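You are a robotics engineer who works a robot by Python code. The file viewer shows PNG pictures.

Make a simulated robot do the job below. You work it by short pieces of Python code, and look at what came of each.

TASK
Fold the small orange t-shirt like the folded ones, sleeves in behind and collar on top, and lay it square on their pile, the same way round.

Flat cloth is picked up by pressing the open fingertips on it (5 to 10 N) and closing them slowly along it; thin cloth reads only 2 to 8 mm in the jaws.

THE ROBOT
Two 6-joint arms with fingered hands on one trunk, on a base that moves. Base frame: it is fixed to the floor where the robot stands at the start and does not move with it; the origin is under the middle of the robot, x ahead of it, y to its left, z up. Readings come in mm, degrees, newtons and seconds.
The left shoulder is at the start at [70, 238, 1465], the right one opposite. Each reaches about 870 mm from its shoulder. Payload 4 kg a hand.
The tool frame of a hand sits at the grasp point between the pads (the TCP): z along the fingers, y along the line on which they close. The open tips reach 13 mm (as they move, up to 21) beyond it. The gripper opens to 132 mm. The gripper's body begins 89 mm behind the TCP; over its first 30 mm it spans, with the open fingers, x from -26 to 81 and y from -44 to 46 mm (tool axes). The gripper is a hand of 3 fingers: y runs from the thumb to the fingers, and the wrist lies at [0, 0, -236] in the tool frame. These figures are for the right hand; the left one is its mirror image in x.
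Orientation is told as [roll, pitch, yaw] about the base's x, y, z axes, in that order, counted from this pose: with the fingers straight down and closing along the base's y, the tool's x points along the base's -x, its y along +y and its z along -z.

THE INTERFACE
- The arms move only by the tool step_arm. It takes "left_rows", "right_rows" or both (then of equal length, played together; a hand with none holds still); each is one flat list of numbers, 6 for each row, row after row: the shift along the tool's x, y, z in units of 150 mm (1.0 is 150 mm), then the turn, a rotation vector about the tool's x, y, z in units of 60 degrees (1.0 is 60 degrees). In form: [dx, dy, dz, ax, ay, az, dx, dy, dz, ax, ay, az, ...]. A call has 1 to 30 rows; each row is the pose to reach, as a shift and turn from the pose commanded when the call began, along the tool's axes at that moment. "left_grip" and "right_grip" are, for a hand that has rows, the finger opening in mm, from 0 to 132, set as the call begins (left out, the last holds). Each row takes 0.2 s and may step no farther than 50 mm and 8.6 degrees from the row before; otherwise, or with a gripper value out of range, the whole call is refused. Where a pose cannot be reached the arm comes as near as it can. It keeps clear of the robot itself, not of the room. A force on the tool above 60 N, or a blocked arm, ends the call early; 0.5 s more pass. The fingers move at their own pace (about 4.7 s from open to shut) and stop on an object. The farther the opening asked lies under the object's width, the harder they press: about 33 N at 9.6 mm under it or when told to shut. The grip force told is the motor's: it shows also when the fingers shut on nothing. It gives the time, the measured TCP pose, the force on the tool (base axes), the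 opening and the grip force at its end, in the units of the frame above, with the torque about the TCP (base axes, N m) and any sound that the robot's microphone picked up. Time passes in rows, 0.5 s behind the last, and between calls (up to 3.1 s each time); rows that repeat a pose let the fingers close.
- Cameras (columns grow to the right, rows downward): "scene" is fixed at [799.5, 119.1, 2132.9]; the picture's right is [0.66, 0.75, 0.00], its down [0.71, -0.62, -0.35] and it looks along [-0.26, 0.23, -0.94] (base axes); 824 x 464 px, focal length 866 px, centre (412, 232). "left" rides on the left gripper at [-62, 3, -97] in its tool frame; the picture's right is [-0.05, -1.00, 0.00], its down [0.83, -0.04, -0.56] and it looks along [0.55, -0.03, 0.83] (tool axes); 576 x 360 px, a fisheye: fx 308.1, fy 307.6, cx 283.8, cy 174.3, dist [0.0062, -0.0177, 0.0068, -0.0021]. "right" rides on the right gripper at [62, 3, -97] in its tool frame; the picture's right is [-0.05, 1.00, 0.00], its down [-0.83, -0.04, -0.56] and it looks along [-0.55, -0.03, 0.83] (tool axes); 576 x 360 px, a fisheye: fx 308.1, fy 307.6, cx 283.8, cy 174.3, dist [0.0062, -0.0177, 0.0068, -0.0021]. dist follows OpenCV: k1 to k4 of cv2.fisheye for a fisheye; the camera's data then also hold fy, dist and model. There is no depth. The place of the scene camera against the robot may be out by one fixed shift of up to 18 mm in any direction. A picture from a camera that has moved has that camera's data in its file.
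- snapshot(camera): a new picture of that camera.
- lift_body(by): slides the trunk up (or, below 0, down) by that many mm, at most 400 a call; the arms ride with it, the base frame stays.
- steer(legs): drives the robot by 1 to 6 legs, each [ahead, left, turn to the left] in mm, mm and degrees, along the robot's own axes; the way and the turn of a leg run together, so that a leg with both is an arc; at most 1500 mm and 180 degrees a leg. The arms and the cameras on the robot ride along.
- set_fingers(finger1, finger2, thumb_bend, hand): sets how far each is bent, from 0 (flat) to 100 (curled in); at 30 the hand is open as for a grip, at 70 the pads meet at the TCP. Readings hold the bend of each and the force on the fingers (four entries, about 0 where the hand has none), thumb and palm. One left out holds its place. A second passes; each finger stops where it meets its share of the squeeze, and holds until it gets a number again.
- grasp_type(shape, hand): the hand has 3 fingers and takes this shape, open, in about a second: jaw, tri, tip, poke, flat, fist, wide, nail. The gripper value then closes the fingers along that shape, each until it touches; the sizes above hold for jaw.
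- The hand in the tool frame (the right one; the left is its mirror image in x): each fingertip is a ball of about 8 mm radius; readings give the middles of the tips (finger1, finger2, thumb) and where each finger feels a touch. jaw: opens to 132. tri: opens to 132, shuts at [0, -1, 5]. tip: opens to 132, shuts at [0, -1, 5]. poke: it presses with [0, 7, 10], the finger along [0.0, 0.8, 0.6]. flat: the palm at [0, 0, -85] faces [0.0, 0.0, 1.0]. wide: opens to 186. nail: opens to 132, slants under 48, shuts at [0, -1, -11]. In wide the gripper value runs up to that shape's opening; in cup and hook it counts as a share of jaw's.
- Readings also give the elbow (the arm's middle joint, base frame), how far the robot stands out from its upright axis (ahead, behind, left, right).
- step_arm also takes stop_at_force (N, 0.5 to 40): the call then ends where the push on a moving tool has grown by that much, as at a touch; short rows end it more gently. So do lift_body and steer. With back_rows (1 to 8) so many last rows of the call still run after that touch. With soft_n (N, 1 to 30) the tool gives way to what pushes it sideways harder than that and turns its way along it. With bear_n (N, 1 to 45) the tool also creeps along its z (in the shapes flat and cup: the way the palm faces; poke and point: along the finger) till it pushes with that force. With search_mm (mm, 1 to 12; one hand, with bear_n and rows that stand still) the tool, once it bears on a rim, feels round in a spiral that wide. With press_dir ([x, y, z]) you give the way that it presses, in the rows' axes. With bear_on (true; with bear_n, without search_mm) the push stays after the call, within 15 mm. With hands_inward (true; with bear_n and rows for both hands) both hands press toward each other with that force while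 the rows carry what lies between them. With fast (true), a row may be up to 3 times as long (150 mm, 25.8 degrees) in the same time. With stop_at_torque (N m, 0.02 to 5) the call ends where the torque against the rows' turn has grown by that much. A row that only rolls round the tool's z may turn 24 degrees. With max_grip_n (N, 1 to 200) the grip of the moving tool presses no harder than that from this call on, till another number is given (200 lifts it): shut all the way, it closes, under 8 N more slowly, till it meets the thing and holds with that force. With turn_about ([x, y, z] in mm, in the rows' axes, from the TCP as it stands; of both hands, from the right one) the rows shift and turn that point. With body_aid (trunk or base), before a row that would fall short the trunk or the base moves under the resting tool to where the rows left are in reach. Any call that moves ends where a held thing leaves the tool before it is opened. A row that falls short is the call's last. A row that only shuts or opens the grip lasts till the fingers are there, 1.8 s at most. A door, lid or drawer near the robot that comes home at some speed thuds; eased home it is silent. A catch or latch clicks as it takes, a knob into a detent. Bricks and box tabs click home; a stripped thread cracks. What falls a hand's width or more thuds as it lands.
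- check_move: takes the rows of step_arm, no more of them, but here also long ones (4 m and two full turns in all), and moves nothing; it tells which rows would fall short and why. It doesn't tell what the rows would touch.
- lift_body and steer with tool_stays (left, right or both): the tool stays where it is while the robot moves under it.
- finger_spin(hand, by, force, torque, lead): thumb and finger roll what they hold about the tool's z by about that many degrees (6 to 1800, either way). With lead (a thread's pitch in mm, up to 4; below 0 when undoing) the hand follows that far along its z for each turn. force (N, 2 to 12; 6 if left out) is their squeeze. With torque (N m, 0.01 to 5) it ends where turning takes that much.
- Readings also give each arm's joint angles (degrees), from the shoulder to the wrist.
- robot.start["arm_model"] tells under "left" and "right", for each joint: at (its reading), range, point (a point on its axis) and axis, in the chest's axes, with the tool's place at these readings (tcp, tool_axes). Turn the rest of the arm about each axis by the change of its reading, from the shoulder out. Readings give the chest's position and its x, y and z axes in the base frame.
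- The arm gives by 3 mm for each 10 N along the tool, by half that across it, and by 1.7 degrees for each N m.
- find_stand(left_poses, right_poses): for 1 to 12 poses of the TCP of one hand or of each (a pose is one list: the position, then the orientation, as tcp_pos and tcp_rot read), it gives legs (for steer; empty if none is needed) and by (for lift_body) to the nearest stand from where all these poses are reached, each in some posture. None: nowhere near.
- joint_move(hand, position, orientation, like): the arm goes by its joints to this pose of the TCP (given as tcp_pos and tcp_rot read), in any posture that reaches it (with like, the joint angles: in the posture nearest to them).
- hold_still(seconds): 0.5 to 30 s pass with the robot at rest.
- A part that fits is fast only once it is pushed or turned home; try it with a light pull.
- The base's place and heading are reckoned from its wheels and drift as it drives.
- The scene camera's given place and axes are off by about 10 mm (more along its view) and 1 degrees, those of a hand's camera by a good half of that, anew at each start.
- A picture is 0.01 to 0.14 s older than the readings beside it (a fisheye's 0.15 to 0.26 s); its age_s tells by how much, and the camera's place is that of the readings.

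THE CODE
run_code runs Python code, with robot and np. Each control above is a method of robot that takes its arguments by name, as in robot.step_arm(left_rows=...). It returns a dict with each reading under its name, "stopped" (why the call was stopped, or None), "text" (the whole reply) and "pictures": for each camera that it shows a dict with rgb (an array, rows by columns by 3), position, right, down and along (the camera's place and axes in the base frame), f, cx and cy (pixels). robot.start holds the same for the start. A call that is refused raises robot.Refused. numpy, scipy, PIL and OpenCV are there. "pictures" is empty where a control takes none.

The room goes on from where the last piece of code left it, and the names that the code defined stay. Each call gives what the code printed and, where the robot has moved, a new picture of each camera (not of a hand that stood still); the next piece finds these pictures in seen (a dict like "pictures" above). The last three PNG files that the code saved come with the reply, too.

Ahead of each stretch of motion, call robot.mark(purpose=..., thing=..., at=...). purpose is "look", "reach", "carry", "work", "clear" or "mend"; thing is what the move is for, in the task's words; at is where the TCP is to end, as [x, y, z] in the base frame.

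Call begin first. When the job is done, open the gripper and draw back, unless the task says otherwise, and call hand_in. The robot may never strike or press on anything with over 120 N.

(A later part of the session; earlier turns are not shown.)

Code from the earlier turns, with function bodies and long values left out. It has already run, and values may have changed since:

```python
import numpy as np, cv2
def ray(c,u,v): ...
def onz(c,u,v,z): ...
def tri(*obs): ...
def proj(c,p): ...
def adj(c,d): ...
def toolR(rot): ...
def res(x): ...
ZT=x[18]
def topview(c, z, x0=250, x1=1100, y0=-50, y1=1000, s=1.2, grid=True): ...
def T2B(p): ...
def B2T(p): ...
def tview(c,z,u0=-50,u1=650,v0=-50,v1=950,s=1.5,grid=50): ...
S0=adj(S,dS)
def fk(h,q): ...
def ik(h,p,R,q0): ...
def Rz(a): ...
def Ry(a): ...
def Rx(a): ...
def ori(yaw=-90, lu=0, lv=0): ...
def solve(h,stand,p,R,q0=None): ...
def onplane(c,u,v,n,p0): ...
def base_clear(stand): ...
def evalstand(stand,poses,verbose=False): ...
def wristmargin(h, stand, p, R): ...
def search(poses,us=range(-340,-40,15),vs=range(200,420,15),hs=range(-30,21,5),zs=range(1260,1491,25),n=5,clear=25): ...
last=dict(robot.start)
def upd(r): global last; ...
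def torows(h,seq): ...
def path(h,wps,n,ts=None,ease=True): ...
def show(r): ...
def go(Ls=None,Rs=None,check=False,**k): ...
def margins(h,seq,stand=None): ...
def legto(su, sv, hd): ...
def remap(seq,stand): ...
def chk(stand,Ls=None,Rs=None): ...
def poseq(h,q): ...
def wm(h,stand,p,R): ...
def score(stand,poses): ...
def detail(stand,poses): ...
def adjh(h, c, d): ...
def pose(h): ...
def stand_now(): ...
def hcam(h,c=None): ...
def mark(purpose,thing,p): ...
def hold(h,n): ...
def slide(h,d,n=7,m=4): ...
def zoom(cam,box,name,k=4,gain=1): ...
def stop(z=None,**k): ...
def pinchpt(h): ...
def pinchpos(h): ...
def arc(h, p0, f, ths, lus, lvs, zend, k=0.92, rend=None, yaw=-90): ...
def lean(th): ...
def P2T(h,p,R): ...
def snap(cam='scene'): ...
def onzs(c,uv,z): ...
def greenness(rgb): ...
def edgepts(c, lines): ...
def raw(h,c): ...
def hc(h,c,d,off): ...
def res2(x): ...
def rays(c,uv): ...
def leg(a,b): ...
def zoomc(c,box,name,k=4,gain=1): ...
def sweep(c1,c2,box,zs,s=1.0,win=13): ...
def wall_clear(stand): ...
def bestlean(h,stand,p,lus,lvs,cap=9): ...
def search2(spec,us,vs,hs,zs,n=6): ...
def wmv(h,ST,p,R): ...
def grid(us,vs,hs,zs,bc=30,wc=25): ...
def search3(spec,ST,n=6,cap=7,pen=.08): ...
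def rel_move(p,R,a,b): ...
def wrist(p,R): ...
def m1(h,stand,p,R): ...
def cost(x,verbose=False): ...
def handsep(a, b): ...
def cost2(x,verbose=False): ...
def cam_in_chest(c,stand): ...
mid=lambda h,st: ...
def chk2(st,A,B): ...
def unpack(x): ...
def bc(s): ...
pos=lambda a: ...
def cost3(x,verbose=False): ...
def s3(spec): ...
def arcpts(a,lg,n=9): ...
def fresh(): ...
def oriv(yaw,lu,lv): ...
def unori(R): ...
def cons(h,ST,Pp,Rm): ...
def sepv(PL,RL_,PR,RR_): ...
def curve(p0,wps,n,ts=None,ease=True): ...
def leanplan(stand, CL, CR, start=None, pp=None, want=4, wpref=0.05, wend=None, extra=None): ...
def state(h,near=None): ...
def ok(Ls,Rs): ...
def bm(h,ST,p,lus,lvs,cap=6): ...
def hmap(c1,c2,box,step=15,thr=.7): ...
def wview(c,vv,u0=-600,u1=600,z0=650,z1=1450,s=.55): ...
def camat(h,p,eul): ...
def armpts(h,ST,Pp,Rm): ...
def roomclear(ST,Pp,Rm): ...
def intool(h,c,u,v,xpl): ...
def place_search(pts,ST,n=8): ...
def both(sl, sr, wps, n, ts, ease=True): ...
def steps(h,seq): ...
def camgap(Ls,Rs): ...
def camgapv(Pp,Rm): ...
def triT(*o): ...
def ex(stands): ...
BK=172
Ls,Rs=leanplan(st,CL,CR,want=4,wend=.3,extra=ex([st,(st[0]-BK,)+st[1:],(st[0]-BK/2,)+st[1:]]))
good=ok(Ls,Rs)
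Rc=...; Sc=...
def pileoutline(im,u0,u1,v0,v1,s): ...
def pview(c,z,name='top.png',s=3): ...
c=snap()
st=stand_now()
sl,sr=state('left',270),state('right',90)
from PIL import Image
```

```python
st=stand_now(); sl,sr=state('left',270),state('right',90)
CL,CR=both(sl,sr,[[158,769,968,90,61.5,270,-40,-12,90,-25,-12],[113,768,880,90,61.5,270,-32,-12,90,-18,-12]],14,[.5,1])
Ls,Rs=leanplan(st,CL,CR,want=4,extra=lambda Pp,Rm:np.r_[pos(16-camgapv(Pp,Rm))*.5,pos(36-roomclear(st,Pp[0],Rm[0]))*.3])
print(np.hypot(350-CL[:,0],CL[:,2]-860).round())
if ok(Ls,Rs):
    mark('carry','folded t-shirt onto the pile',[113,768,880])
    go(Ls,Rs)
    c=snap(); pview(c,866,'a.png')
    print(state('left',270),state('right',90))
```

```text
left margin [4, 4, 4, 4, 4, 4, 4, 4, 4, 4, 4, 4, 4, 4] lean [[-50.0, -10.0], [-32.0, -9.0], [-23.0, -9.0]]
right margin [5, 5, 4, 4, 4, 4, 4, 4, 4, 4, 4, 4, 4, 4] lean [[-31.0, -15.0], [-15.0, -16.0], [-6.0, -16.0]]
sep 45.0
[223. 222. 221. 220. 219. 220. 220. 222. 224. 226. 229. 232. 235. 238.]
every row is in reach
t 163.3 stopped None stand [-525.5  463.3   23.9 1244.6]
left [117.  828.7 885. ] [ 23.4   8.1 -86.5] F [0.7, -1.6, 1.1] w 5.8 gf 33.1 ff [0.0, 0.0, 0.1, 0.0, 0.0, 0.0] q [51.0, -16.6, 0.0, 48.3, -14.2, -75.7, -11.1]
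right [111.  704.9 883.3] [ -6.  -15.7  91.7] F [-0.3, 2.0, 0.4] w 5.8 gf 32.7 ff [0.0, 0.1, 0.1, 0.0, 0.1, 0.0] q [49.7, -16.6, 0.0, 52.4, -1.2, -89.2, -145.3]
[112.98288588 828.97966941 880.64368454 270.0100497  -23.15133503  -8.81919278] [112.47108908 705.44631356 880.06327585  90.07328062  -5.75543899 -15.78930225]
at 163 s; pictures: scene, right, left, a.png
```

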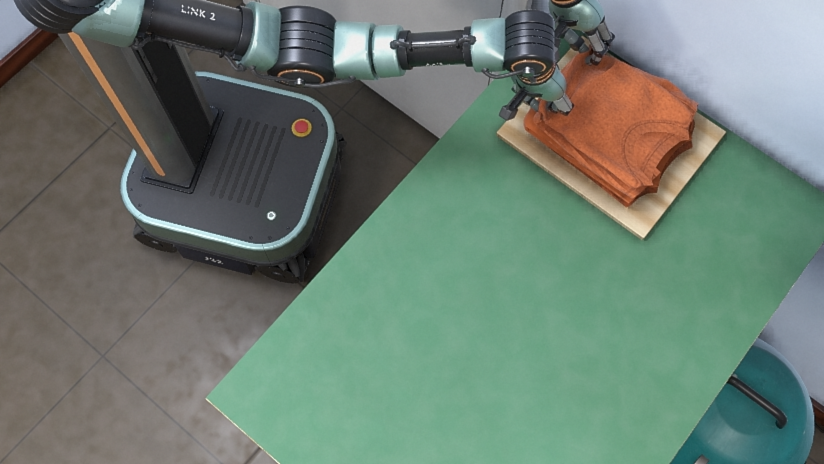

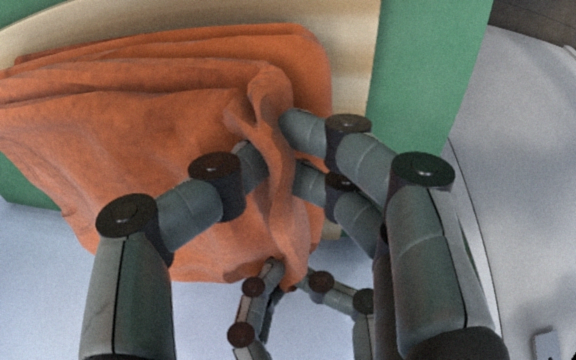

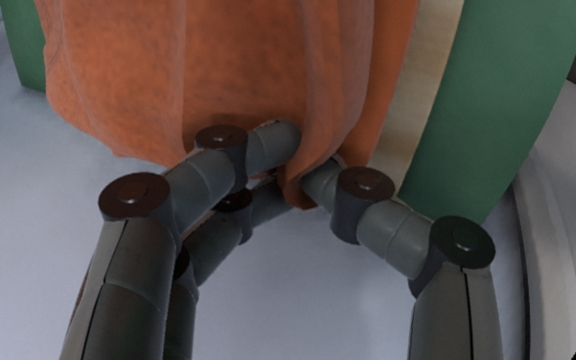

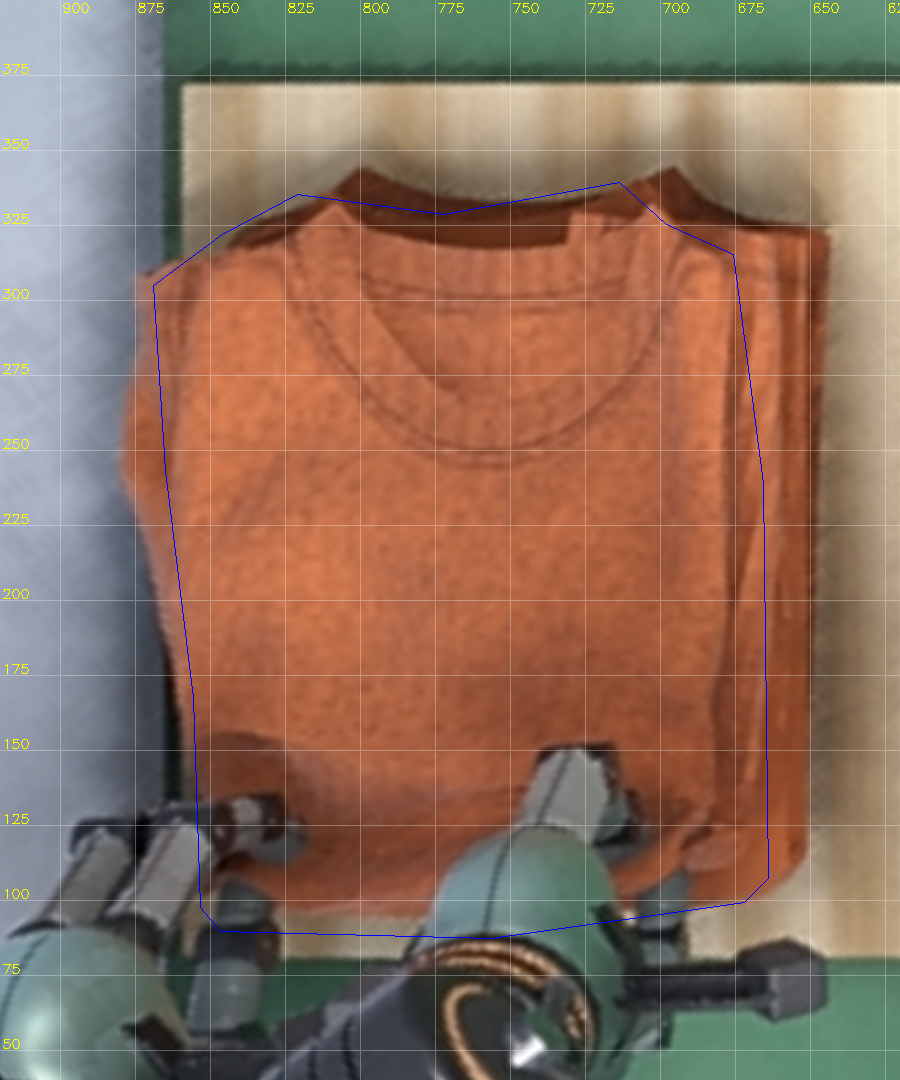

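```python
c=snap();cr=snap('right');cl=snap('left')
hmap(c,cr,(80,350,650,890))
zoomc(c,(490,20,730,240),'a.png',5)
Image.fromarray(cr['rgb']).resize((1440,900),Image.LANCZOS).save('b.png')
Image.fromarray(cl['rgb']).resize((1440,900),Image.LANCZOS).save('c.png')
```

```text
v:    880  865  850  835  820  805  790  775  760  745  730  715  700  685  670  655
340      .    .    .    .    .    .    .    .    .    .    .    .    .    .    .    .
325      .    .    .    .    .    .   59    .    .    .    .    .    .    .    3    .
310      .    .    .    .    .    .   59    .    .   65    .    .    .   -1    6    3
295      .    .    .    .    .    .    .    .    .    .    .    .    .   -1   11    8
280      .    .    .    .   47    .    .    .    .    .    .    .    .    .   12    3
265      .    .    .    .    .    .    .    .    .    .    .   72    .    .   14    5
250      .    .    .    .    .    .    .    .    .    .    .    .    .   -1   12    5
235      .    .    .    .    .    .    .    .    .    .    .    .    .   80   12   15
220      .    .    .    .    .    .    .    .    .    .    .    .    .   83   15   23
205      .    .    .    .    .    .    .    .    .    .    .    .    .   81   83   30
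190      .    .    .    .    .    .    .    .    .    .    .    .    .   -1   83    .
175      .    .    .    .    .    .    .    .    .    .    .    .    .   77   83    .
160      .    .    .    .    .    .    .    .    .    .    .    .    .    .    .    .
145      8    .    .    .    .   45    .    .    .    .    .    .    .    .    .    .
130      .    .    .    .    .    .   48    .    .    .    .    .    .    .    .    .
115      .    .    .    .   77    .    .    .    .    .   39    .    .    .    .    .
100      .    .    .    .   48    .    .    .    .    .    .    .    .    .    .   35
85      .    .    .    .    .    .    .    .    .    .    .    .    .   11   33    .
at 163 s; pictures: a.png, b.png, c.png
```

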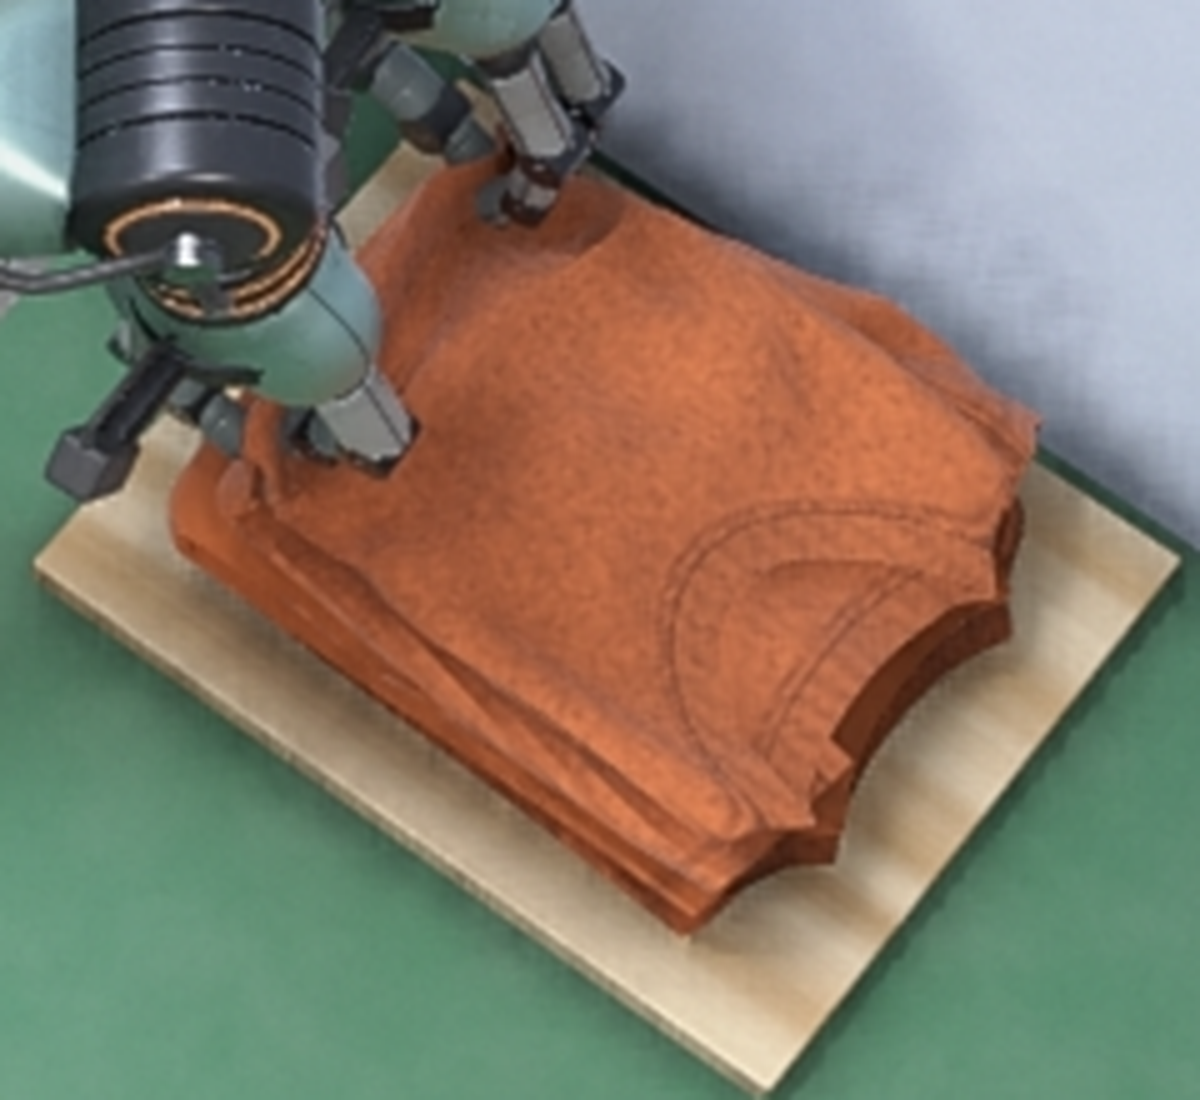

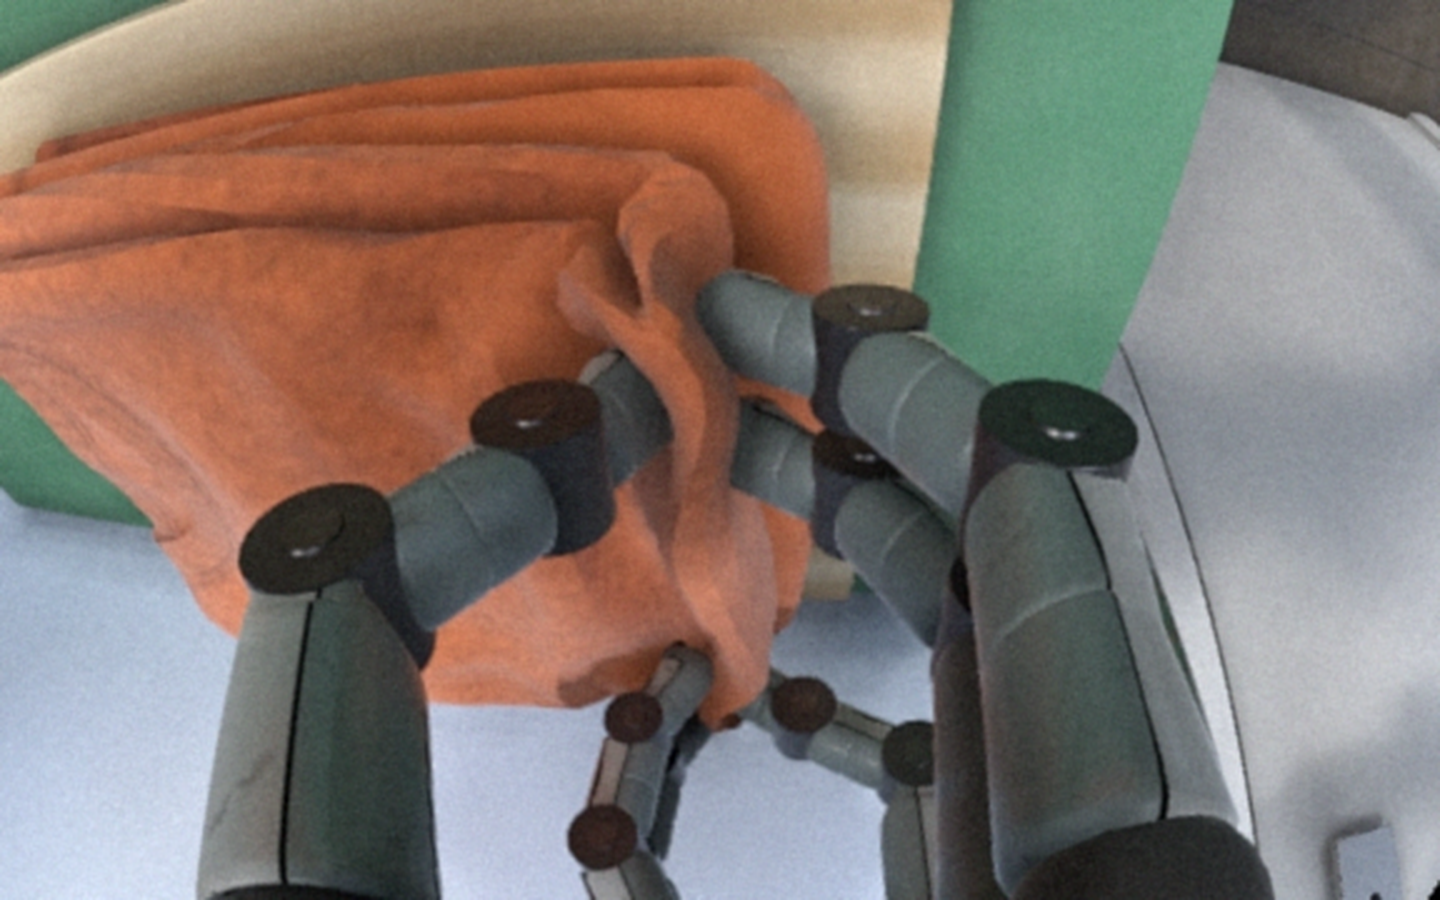

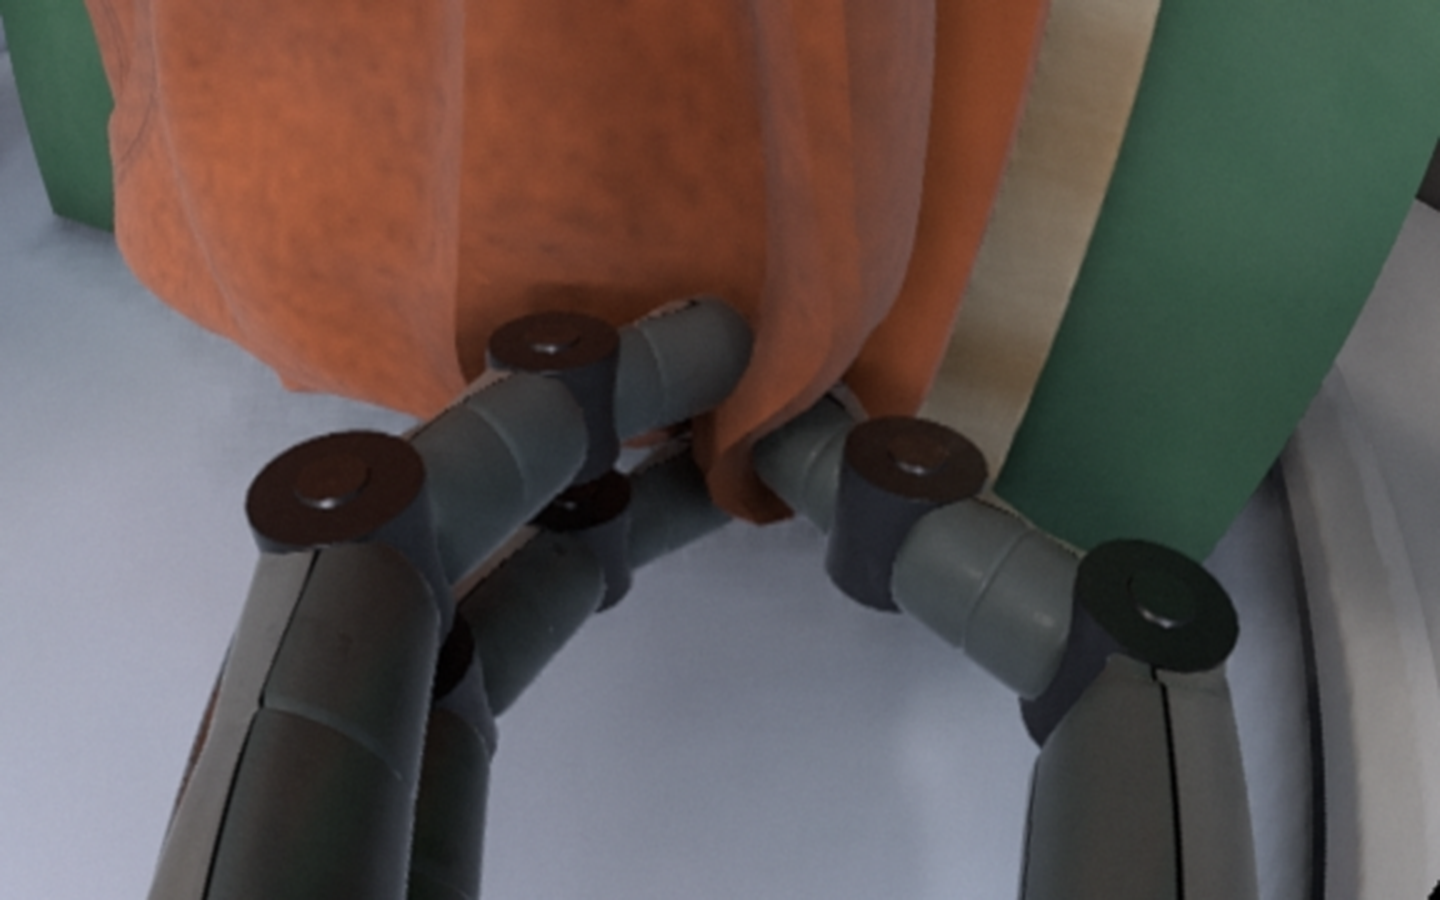

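```python
st=stand_now(); sl,sr=state('left',270),state('right',90)
CL,CR=both(sl,sr,[[107,767,881,90,62,270,-23,-9,90,-6,-16],[72,767,892,90,62,270,-20,-9,90,-5,-16],[45,760,975,90,66,270,-18,-10,90,-5,-16]],18,[.27,.62,1],ease=False)
Ls,Rs=leanplan(st,CL,CR,want=4,extra=lambda Pp,Rm:np.r_[pos(16-camgapv(Pp,Rm))*.5,pos(36-roomclear(st,Pp[0],Rm[0]))*.3])
Pp=[np.array([p for p,R in X]) for X in (Ls,Rs)];Rm=[np.array([R for p,R in X]) for X in (Ls,Rs)]
print(camgapv(Pp,Rm).round(),roomclear(st,Pp[0],Rm[0]).round())
print(CL[:,:3].round().tolist())
print(ok(Ls,Rs))
```

```text
left margin [4, 4, 4, 4, 4, 4, 4, 4, 4, 4, 4, 4, 4, 4, 4, 4, 4, 4] lean [[-23.0, -9.0], [-14.0, -9.0], [-8.0, -7.0]]
right margin [4, 4, 4, 4, 5, 5, 5, 4, 4, 4, 4, 4, 4, 4, 4, 4, 4, 4] lean [[-6.0, -16.0], [2.0, -19.0], [6.0, -27.0]]
sep 48.0
[18. 19. 19. 19. 19. 20. 20. 21. 22. 23. 24. 26. 28. 31. 34. 37. 40. 42.] [36. 36. 36. 36. 36. 36. 36. 36. 36. 36. 36. 36. 36. 36. 36. 36. 36. 36.]
[[113.0, 829.0, 881.0], [112.0, 829.0, 881.0], [110.0, 829.0, 881.0], [109.0, 829.0, 881.0], [107.0, 829.0, 881.0], [103.0, 829.0, 882.0], [98.0, 829.0, 883.0], [92.0, 829.0, 884.0], [85.0, 829.0, 886.0], [78.0, 829.0, 889.0], [73.0, 829.0, 892.0], [68.0, 829.0, 896.0], [64.0, 829.0, 903.0], [60.0, 828.0, 914.0], [56.0, 828.0, 927.0], [52.0, 827.0, 942.0], [48.0, 827.0, 958.0], [45.0, 826.0, 975.0]]
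every row is in reach
True
at 163 s; pictures: scene
```

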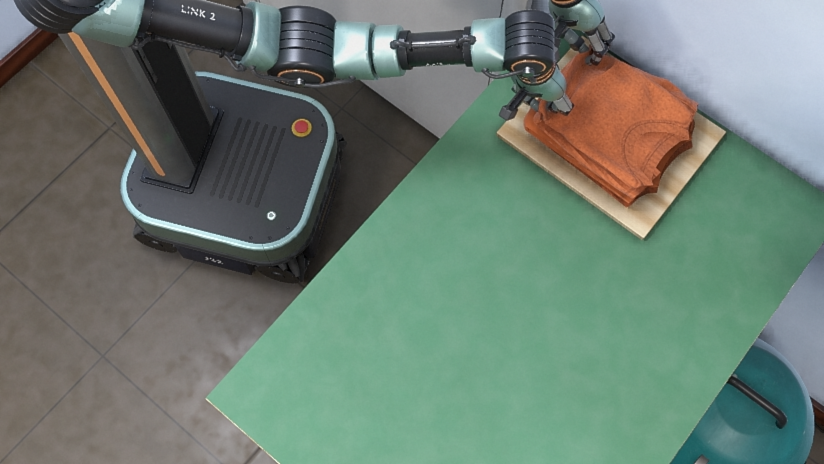

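```python
mark('clear','folded t-shirt',[45,760,975])
go(Ls,Rs,left_grip=38,right_grip=38)
c=snap(); pview(c,866,'a.png'); zoomc(c,(490,20,730,240),'b.png',5)
```

```text
t 167.6 stopped None stand [-525.6  463.3   23.9 1244.5]
left [ 50.2 826.2 977.5] [  7.7   7.1 -89.2] F [0.4, -0.3, -0.5] w 39.6 gf 0.0 ff [0.0, 0.0, 0.0, 0.1, 0.1, 0.1] q [56.2, -17.3, 0.0, 59.2, -15.9, -106.7, -16.0]
right [ 44.3 692.6 978.6] [  6.9 -26.4  86.9] F [0.1, 1.0, -0.4] w 39.4 gf 0.0 ff [0.1, 0.0, 0.0, 0.1, 0.0, 0.1] q [44.8, -15.6, 0.0, 77.1, 15.1, -111.5, -137.3]
at 168 s; pictures: scene, right, left, a.png, b.png
```

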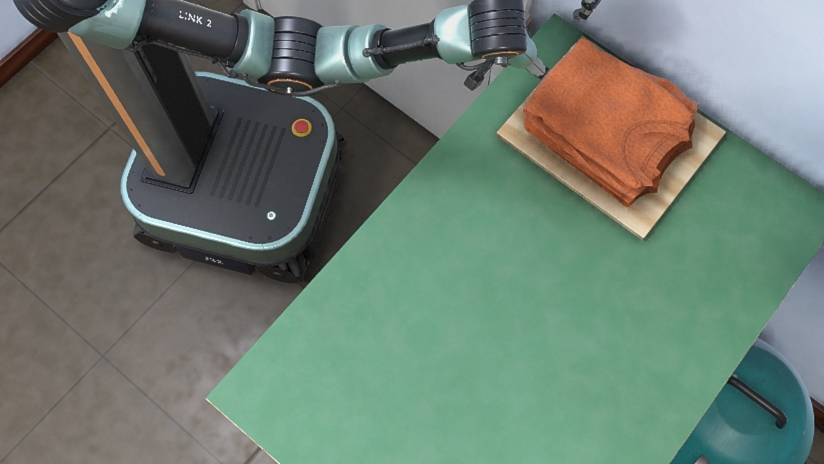

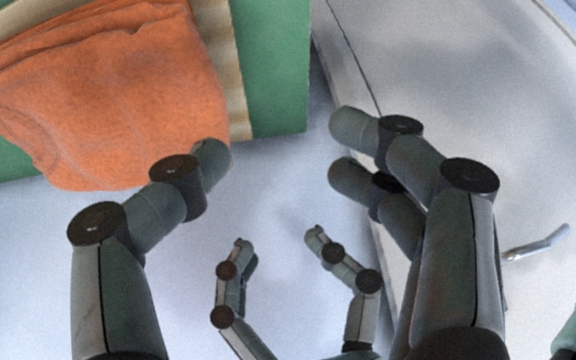

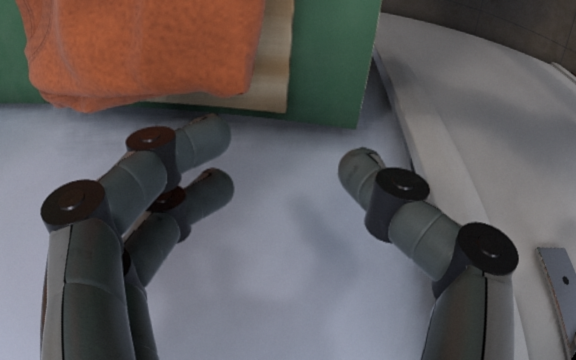

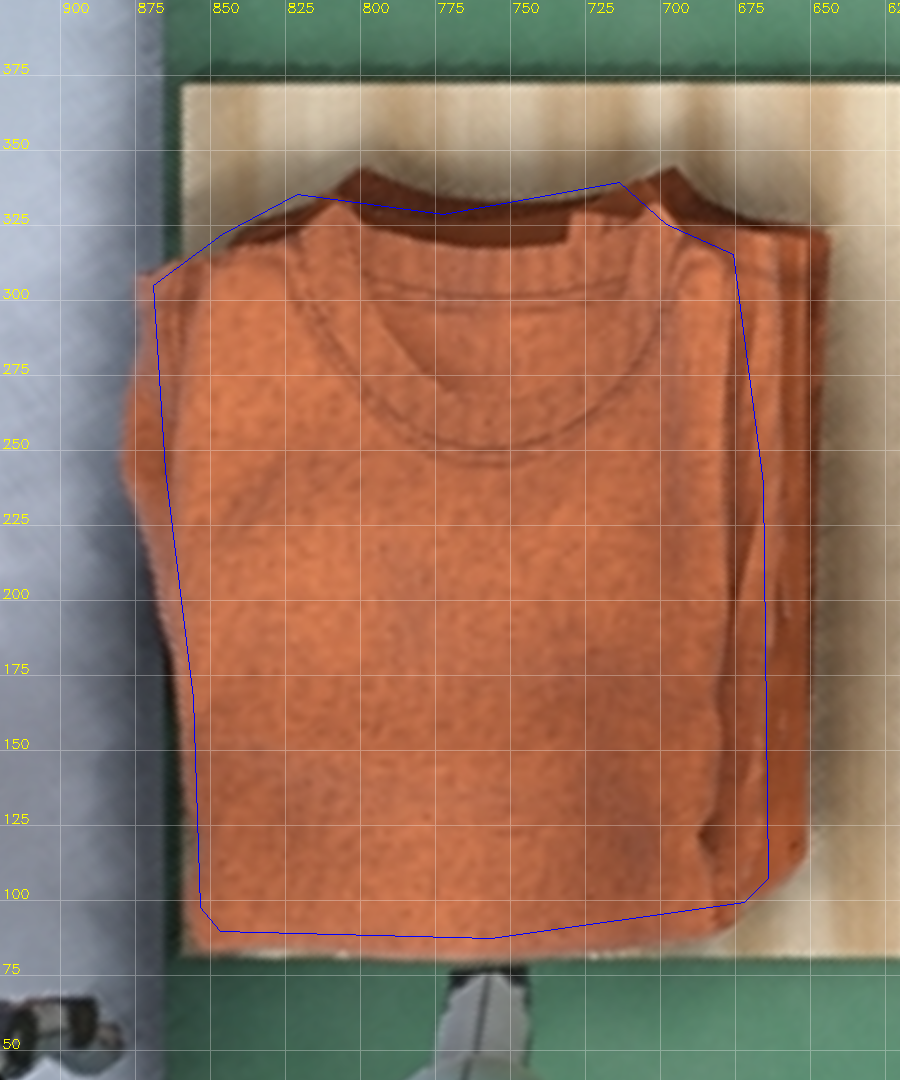

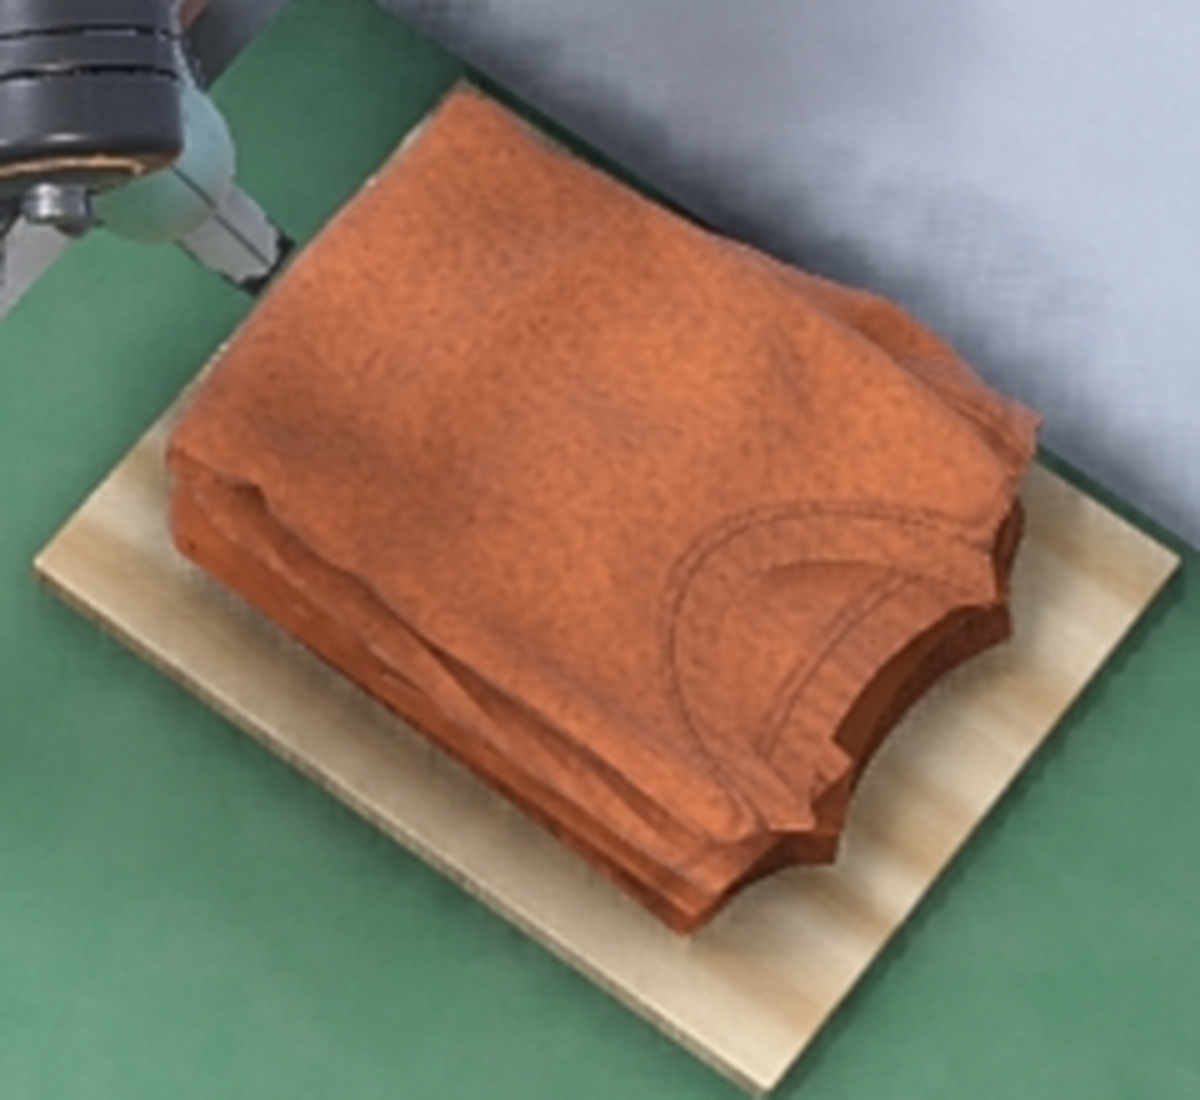

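```python
c=snap();cr=snap('right');cl=snap('left')
box=(490,20,730,240)
a=Image.fromarray(S0['rgb'][20:240,490:730]).resize((840,770),Image.LANCZOS);b=Image.fromarray(c['rgb'][20:240,490:730]).resize((840,770),Image.LANCZOS)
Image.fromarray(np.hstack([a,b])).save('a.png')
hmap(c,cr,(70,350,650,890),thr=.55)
hmap(c,cl,(70,350,650,890),thr=.55)
Image.fromarray(np.hstack([pileoutline(tview(x,862,40,400,620,920,2,grid=25),40,400,620,920,2) for x in (cr,cl)])).save('b.png')
Image.fromarray(np.vstack([np.array(Image.fromarray(x['rgb'][:200,:320]).resize((1120,700),Image.LANCZOS)) for x in (cr,cl)])).save('c.png')
```

```text
v:    880  865  850  835  820  805  790  775  760  745  730  715  700  685  670  655
340      .    .    .    .    .   51   54    .    .    .    .   15    .    .    .    .
325      .    .    .    .   11   54   56   59    .    .   17   17    0    .    .    .
310      .    .    .   65   12   42   56   59   63    .    .   17   -1    .    .    .
295     71    .    .   59   65    .   33    .   74   78   -1   18    .    .    .    .
280     71    .    .   80   65   65    .   27    .    .    8   -1   -1   -1    .    .
265     71    .    .   83    .   65   69    .    .    .   71    0   11    3    2   -1
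250     74    .    .    .    .    .    .   74   74   72    .   71   33    0   11   11
235      .    .    .    .    .    .    .   24    .    .    .    .   45    0   17   24
220      .    .    .    .    .    .    .    .    .    .    .    .   72    .    .   74
205      .   47    .    .    .    .    .    .    .    .    .    .    .   83    .   80
190     32   38    .    .    .    .    .    .   11    .    .    .    .   83   -1   80
175     29   33    .    .    .    .    .    .    .    .    .    .    .    .    3    .
160     29   32    .    .    .    .    .    .    .    .    .    .    .    .    .    .
145     33    .    .    .    .    .    .    .    .    .   42   62   69   83    .    .
130      .    .    .    .    .    .    .    .    .    .   41   75   83    .    .    .
115      .   17    .    .    .    .    .   81    .    .    .    .    .    .    .    .
100      .    .    .    .    .    .   66   80   71    .    .   83   77    .    .    .
85      .    .    .    .   74   74   71   69   69   68   71   72   75   80    .    .
v:    880  865  850  835  820  805  790  775  760  745  730  715  700  685  670  655
340     77    .    .    .    .   57   57   60    .    .    .    .    .    .    .    .
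325     65    2    .   72   35   57   60   62    .    .    .    .    .    .    .    .
310      .    .    .   72    .   27   60   63    .    .    .    .    .    .    .    .
295     60   38    .   80   71   69    .    .    .    .    .    .    .    .    .    .
280     66   42   62   81    .   71    .    .    .    .    .    .    .    .    .    .
265     71   69   68   83    .   72   72    .    .    .    .    .    .    .    .    .
250     60   65   63   83   83    .    .    .    .    .    .    .    .    .    .    .
235     60   59   71    .    .    .    .    .    .    .    .    .    .    .    .    .
220     57   57    .    .    .    .    .    .    .    .    .    .    .    .    .    .
205     54   54    .    .    .    .    .    .    .    .    .    .    .    .    .    .
190     57   56   65   83    .   83    .    .    .    .    .    .    .    .    .    .
175     30   44   62   83    .   83    .    .    .    .    .    .    .    .    .    .
160      .    .   62    .    .    .    .    .    .    .    .    .    .    .    .    .
145      .    .   68   81    .    .    .    .    .    .    .    .    .    .    .    .
130      .    .   72   81   83    .    .    .    .    .    .    .    .    .    .    .
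115      8   30   57   83   81    .    .    .    .    .    .    .    .    .    .    .
100      .    .    .   81   81   78    .    .    .    .    .    .    .    .    .    .
85     77    .    .   81   80   68    .    .    .    .    .    .    .    .    .    .
at 168 s; pictures: a.png, b.png, c.png
```

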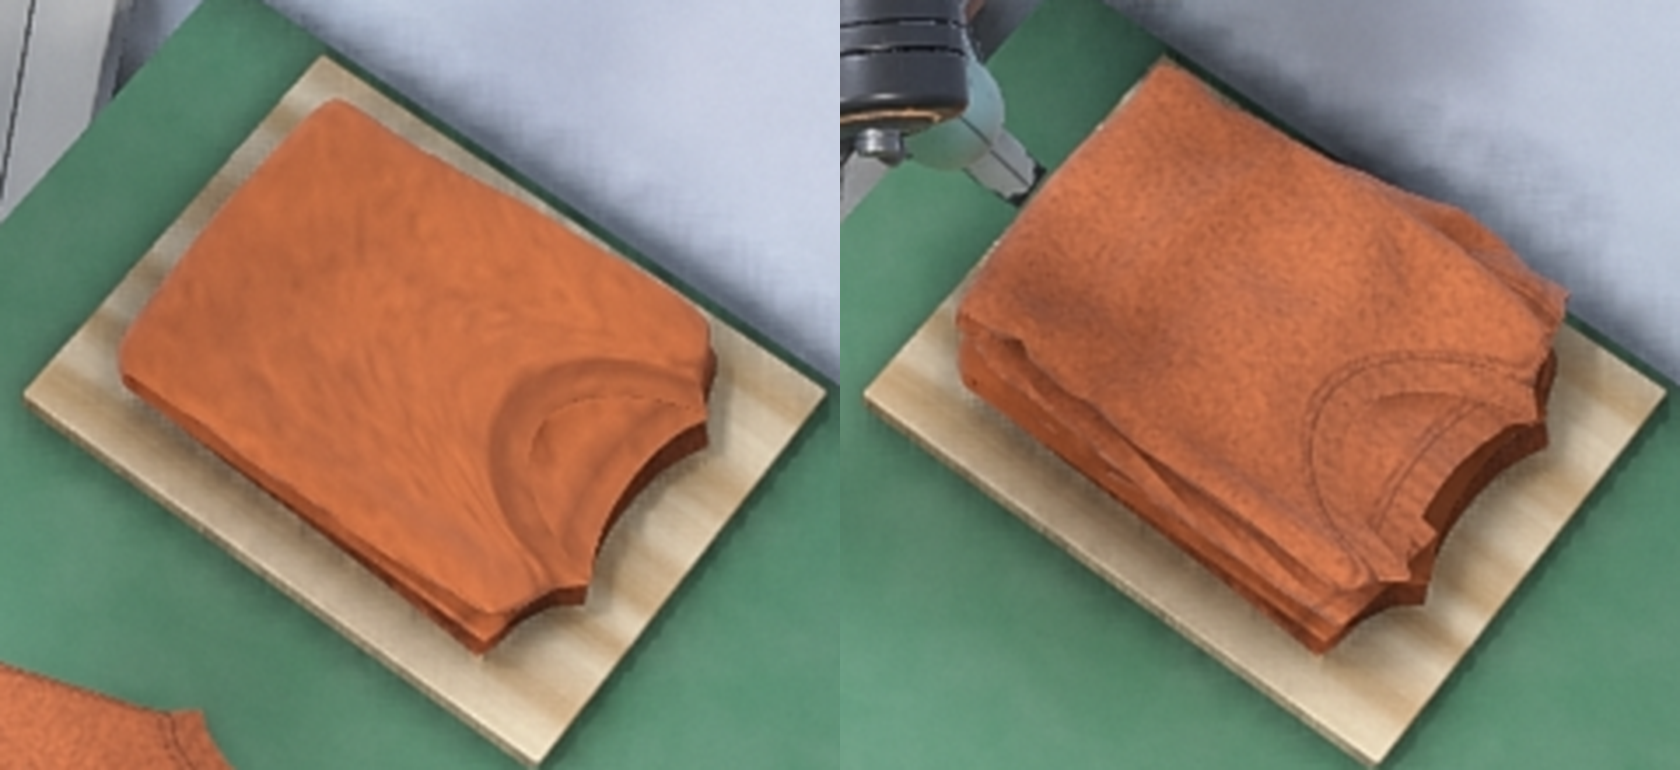

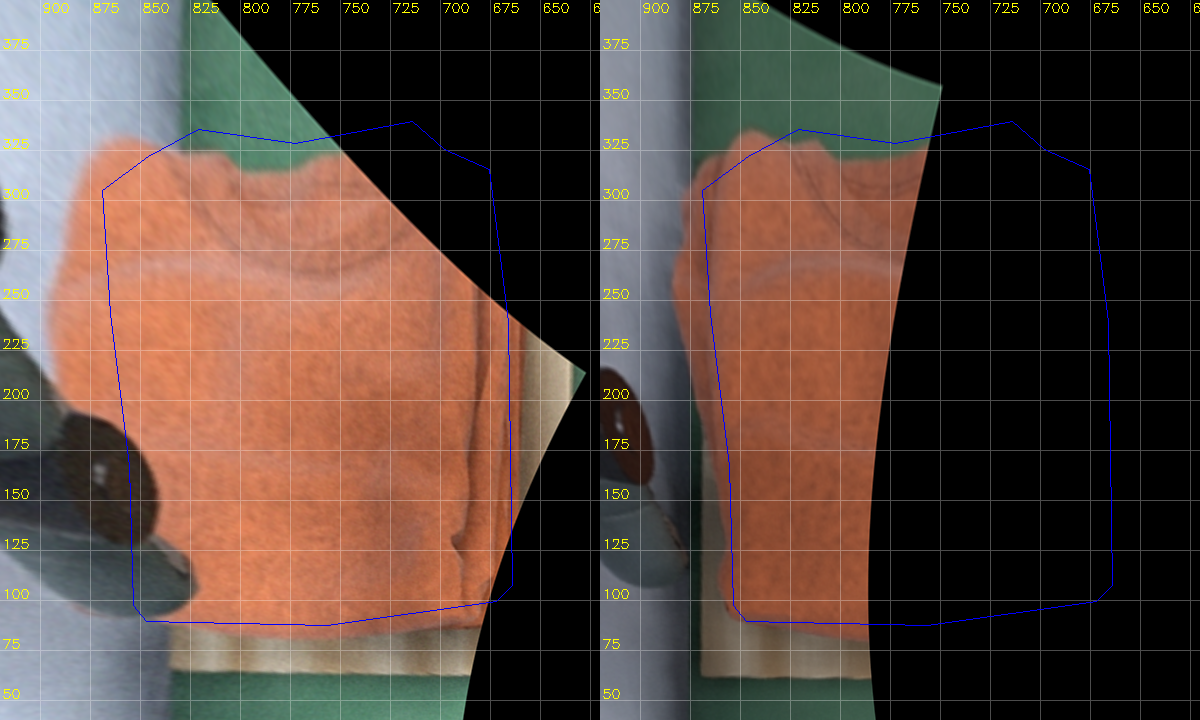

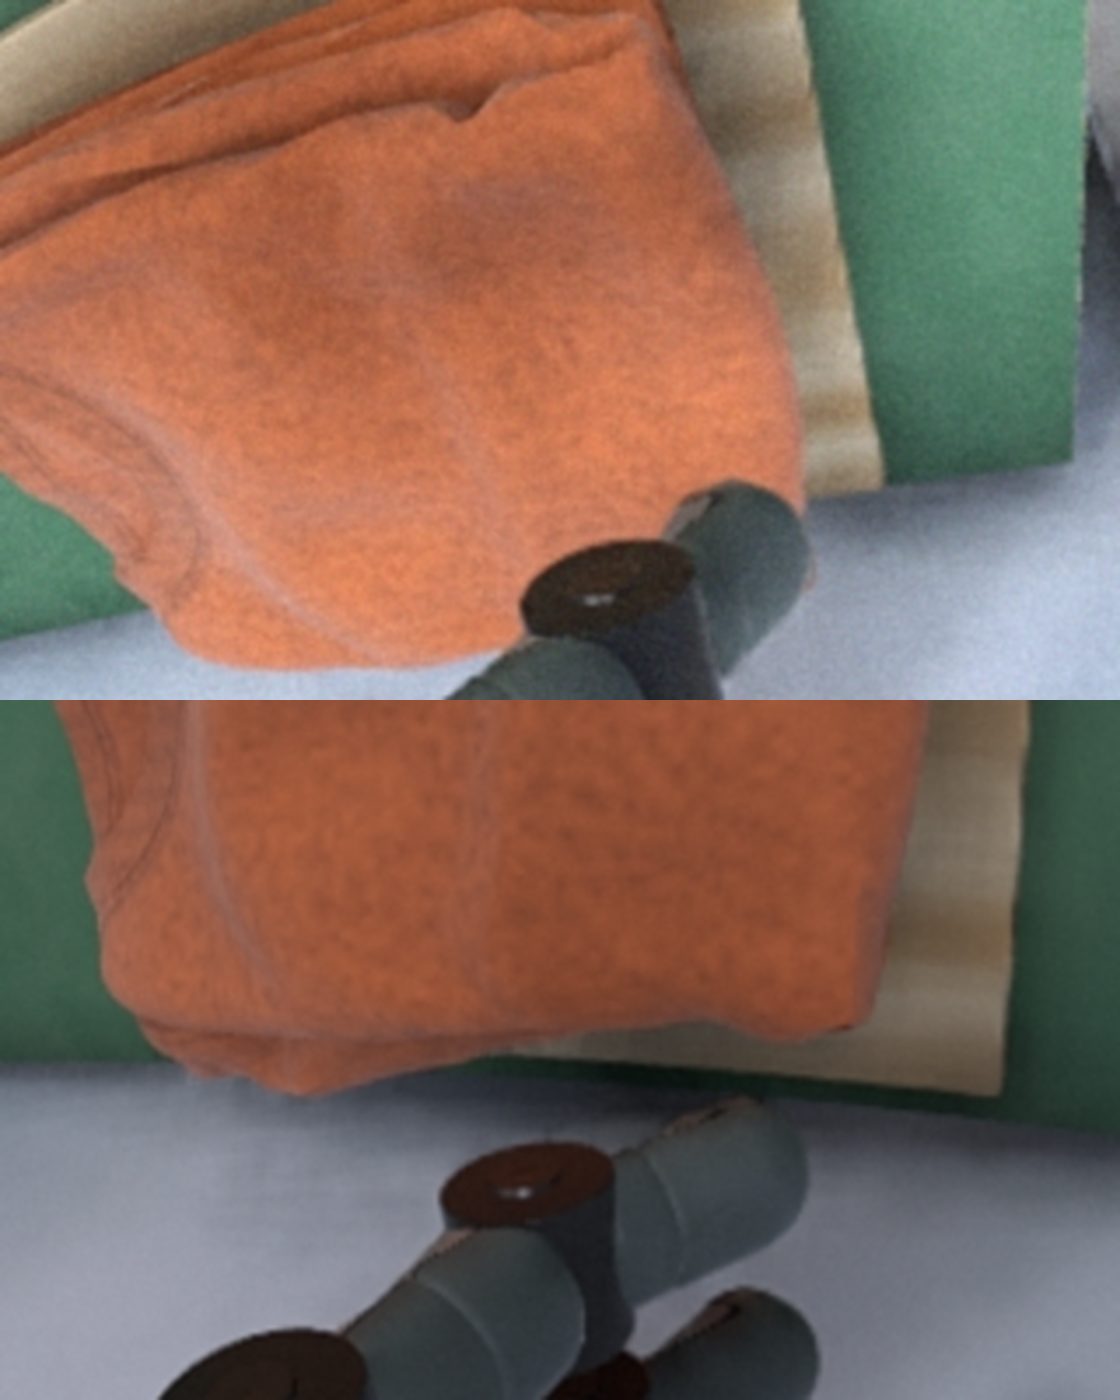

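```python
def hmap2(c1,c2,box,step=15,thr=.5,win=21):
    Hm,C=sweep(c1,c2,box,np.arange(848,915,1.),win=win);vs=list(range(box[3]-10,box[2],-step));print('v:  ',' '.join('%4d'%v for v in vs))
    for uu in range(box[1]-10,box[0],-step):print('%3d'%uu,' ',' '.join('%4d'%(Hm[box[1]-uu,box[3]-vv]-850) if C[box[1]-uu,box[3]-vv]>thr else '   .' for vv in vs))
hmap2(c,cr,(70,350,650,890));hmap2(c,cl,(70,350,650,890));hmap2(cr,cl,(70,350,650,890))
pview(c,878,'a.png')
```

```text
v:    880  865  850  835  820  805  790  775  760  745  730  715  700  685  670  655
340      .    .    .    .    .    4    7    .    .    .    .    .    .    .    .    .
325     20    .    .    .    .    6    7   58    .    .    .    .    .    .    .    .
310      .    .    .   17   13    6    8   10   14    .    .    .    .    .    .    .
295     21    .    .   19   16    .    .    .   14   29    .    .    .    .    .    .
280     22    .    .   31   16   16    .    5    .   29    .    .    .    .    .    .
265     22    .    .   35   36   18   20    .    .   22    .    .    .    .    .    .
250     25   45   44   37    .   64    .   24   25   57   57    .   -2    .    .    .
235      .   48    .   39    .    .    .    .   26    .    .   31    0    0    .    .
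220      .    .    .   39   41   40    .   37    .    .   34   33   24    .    .    .
205     54   -2    6   39   43   40   36   37   39    .    .    .   30   37    .   26
190     -2   56   59   43   47    .   36   37    .    .    .   34   32   38   50   30
175      .   42   43    .    .    .    .    .    .    .    .   34    .    .   54   54
160      .    .    .    .    .    .    .    .    .    .    .    .    .    .   64    4
145      .    .    .    .    .    .    .    .    .    .   -2   14   26   37    .    .
130      .    .    .    .    .    .    .    .    .    .   -2   27   38   44   49   64
115     43    .    .    .    .    .    .    .   31    .    .   29   39    .    .    .
100      .    .    .    .    .    .   17   23   22   23   29   32   27   32    .    .
 85      .    .    .    .    .   21   21   21   19   19   24   26   27   31    .    .
v:    880  865  850  835  820  805  790  775  760  745  730  715  700  685  670  655
340     51   51    .    .    .    9   10   39   38    .    .    .    .    .    .    .
325     53   19    .   23   19    9   11   39   38    .    .    .    .    .    .    .
310     56   18    .   24   19    .   12   39   38    .    .    .    .    .    .    .
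295     11    .    4   25   21   20    .    .    .    .    .    .    .    .    .    .
280     18   17   13   28   22   22    .    .    .    .    .    .    .    .    .    .
265     22   18   20   33   51   23    .    .    .    .    .    .    .    .    .    .
250     12   20   29   35   34    .    .    .    .    .    .    .    .    .    .    .
235     12   11   22   39   39    .    .    .    .    .    .    .    .    .    .    .
220      8    9    .   39   43   41    .    .    .    .    .    .    .    .    .    .
205      6    6   12   33   42   40    .    .   61    .    .    .    .    .    .    .
190      7    7   13   31   50    .    .    .    .    .    .    .    .    .    .    .
175     17   -2    8   31   47    .    .    .    .    .    .    .    .    .    .    .
160     18    .   10   22   38    .    .    .    .    .    .    .    .    .    .    .
145     19    .   17   27   36    .    .    .    .    .    .    .    .    .    .    .
130     22    .   21   28   35    .    .    .    .    .    .    .    .    .    .    .
115      .    .    3   27   33    .    .    .    .    .    .    .    .    .    .    .
100     38    .    .   32   33   29    .    .    .    .    .    .    .    .    .    .
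 85     27    .    .   32   32    .    .    .    .    .    .    .    .    .    .    .
v:    880  865  850  835  820  805  790  775  760  745  730  715  700  685  670  655
340      .    .   44    0   12   16   24   -2   32   37   40   29    .    .    .    .
325     22    .    2    0    .    .   26   30    .   40   42   42    .    .    .    .
310     24   25   26   24    .    .   32   35   39    .    .    .    .    .    .    .
295     26   25   26   26   37   21   36   42    .    .    .    .    .    .    .    .
280     21    .    .   30   25   25   39    .    .    .    .    .    .    .    .    .
265     23    .    .   34   27   26   44    .    .    .    .    .    .    .    .    .
250     24   45    .   37   30    .   55    .    .    .    .    .    .    .    .    .
235      .   45    .   38   32    .    .    .    .    .    .    .    .    .    .    .
220      .    .    .   41   58   40    .    .    .    .    .    .    .    .    .    .
205     48   43   39   41   41   40    .    .    .    .    .    .    .    .    .    .
190     51   33   33   40    .    .    .   44   45    .    .    .    .    .    .    .
175     52    .    .    .    .    .    .    .    .    .    .    .    .    .    .    .
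160      .    .    .    .    .    .    .    .    .    .    .    .    .    .    .    .
145     62    .    .    5    .    .    .    .    .    .    .    .    .    .    .    .
130      .    .    .    .    .    .    .    .    .    .    .    .    .    .    .    .
115      .    .    .    .    .    .    .    .    .    .    .    .    .    .    .    .
100      .    .    .    .   -2   -2    .    .    .    .    .    .    .    .    .    .
 85      .    .    .    .   -2    .    .    .    .    .    .    .    .    .    .    .
at 168 s; pictures: a.png
```

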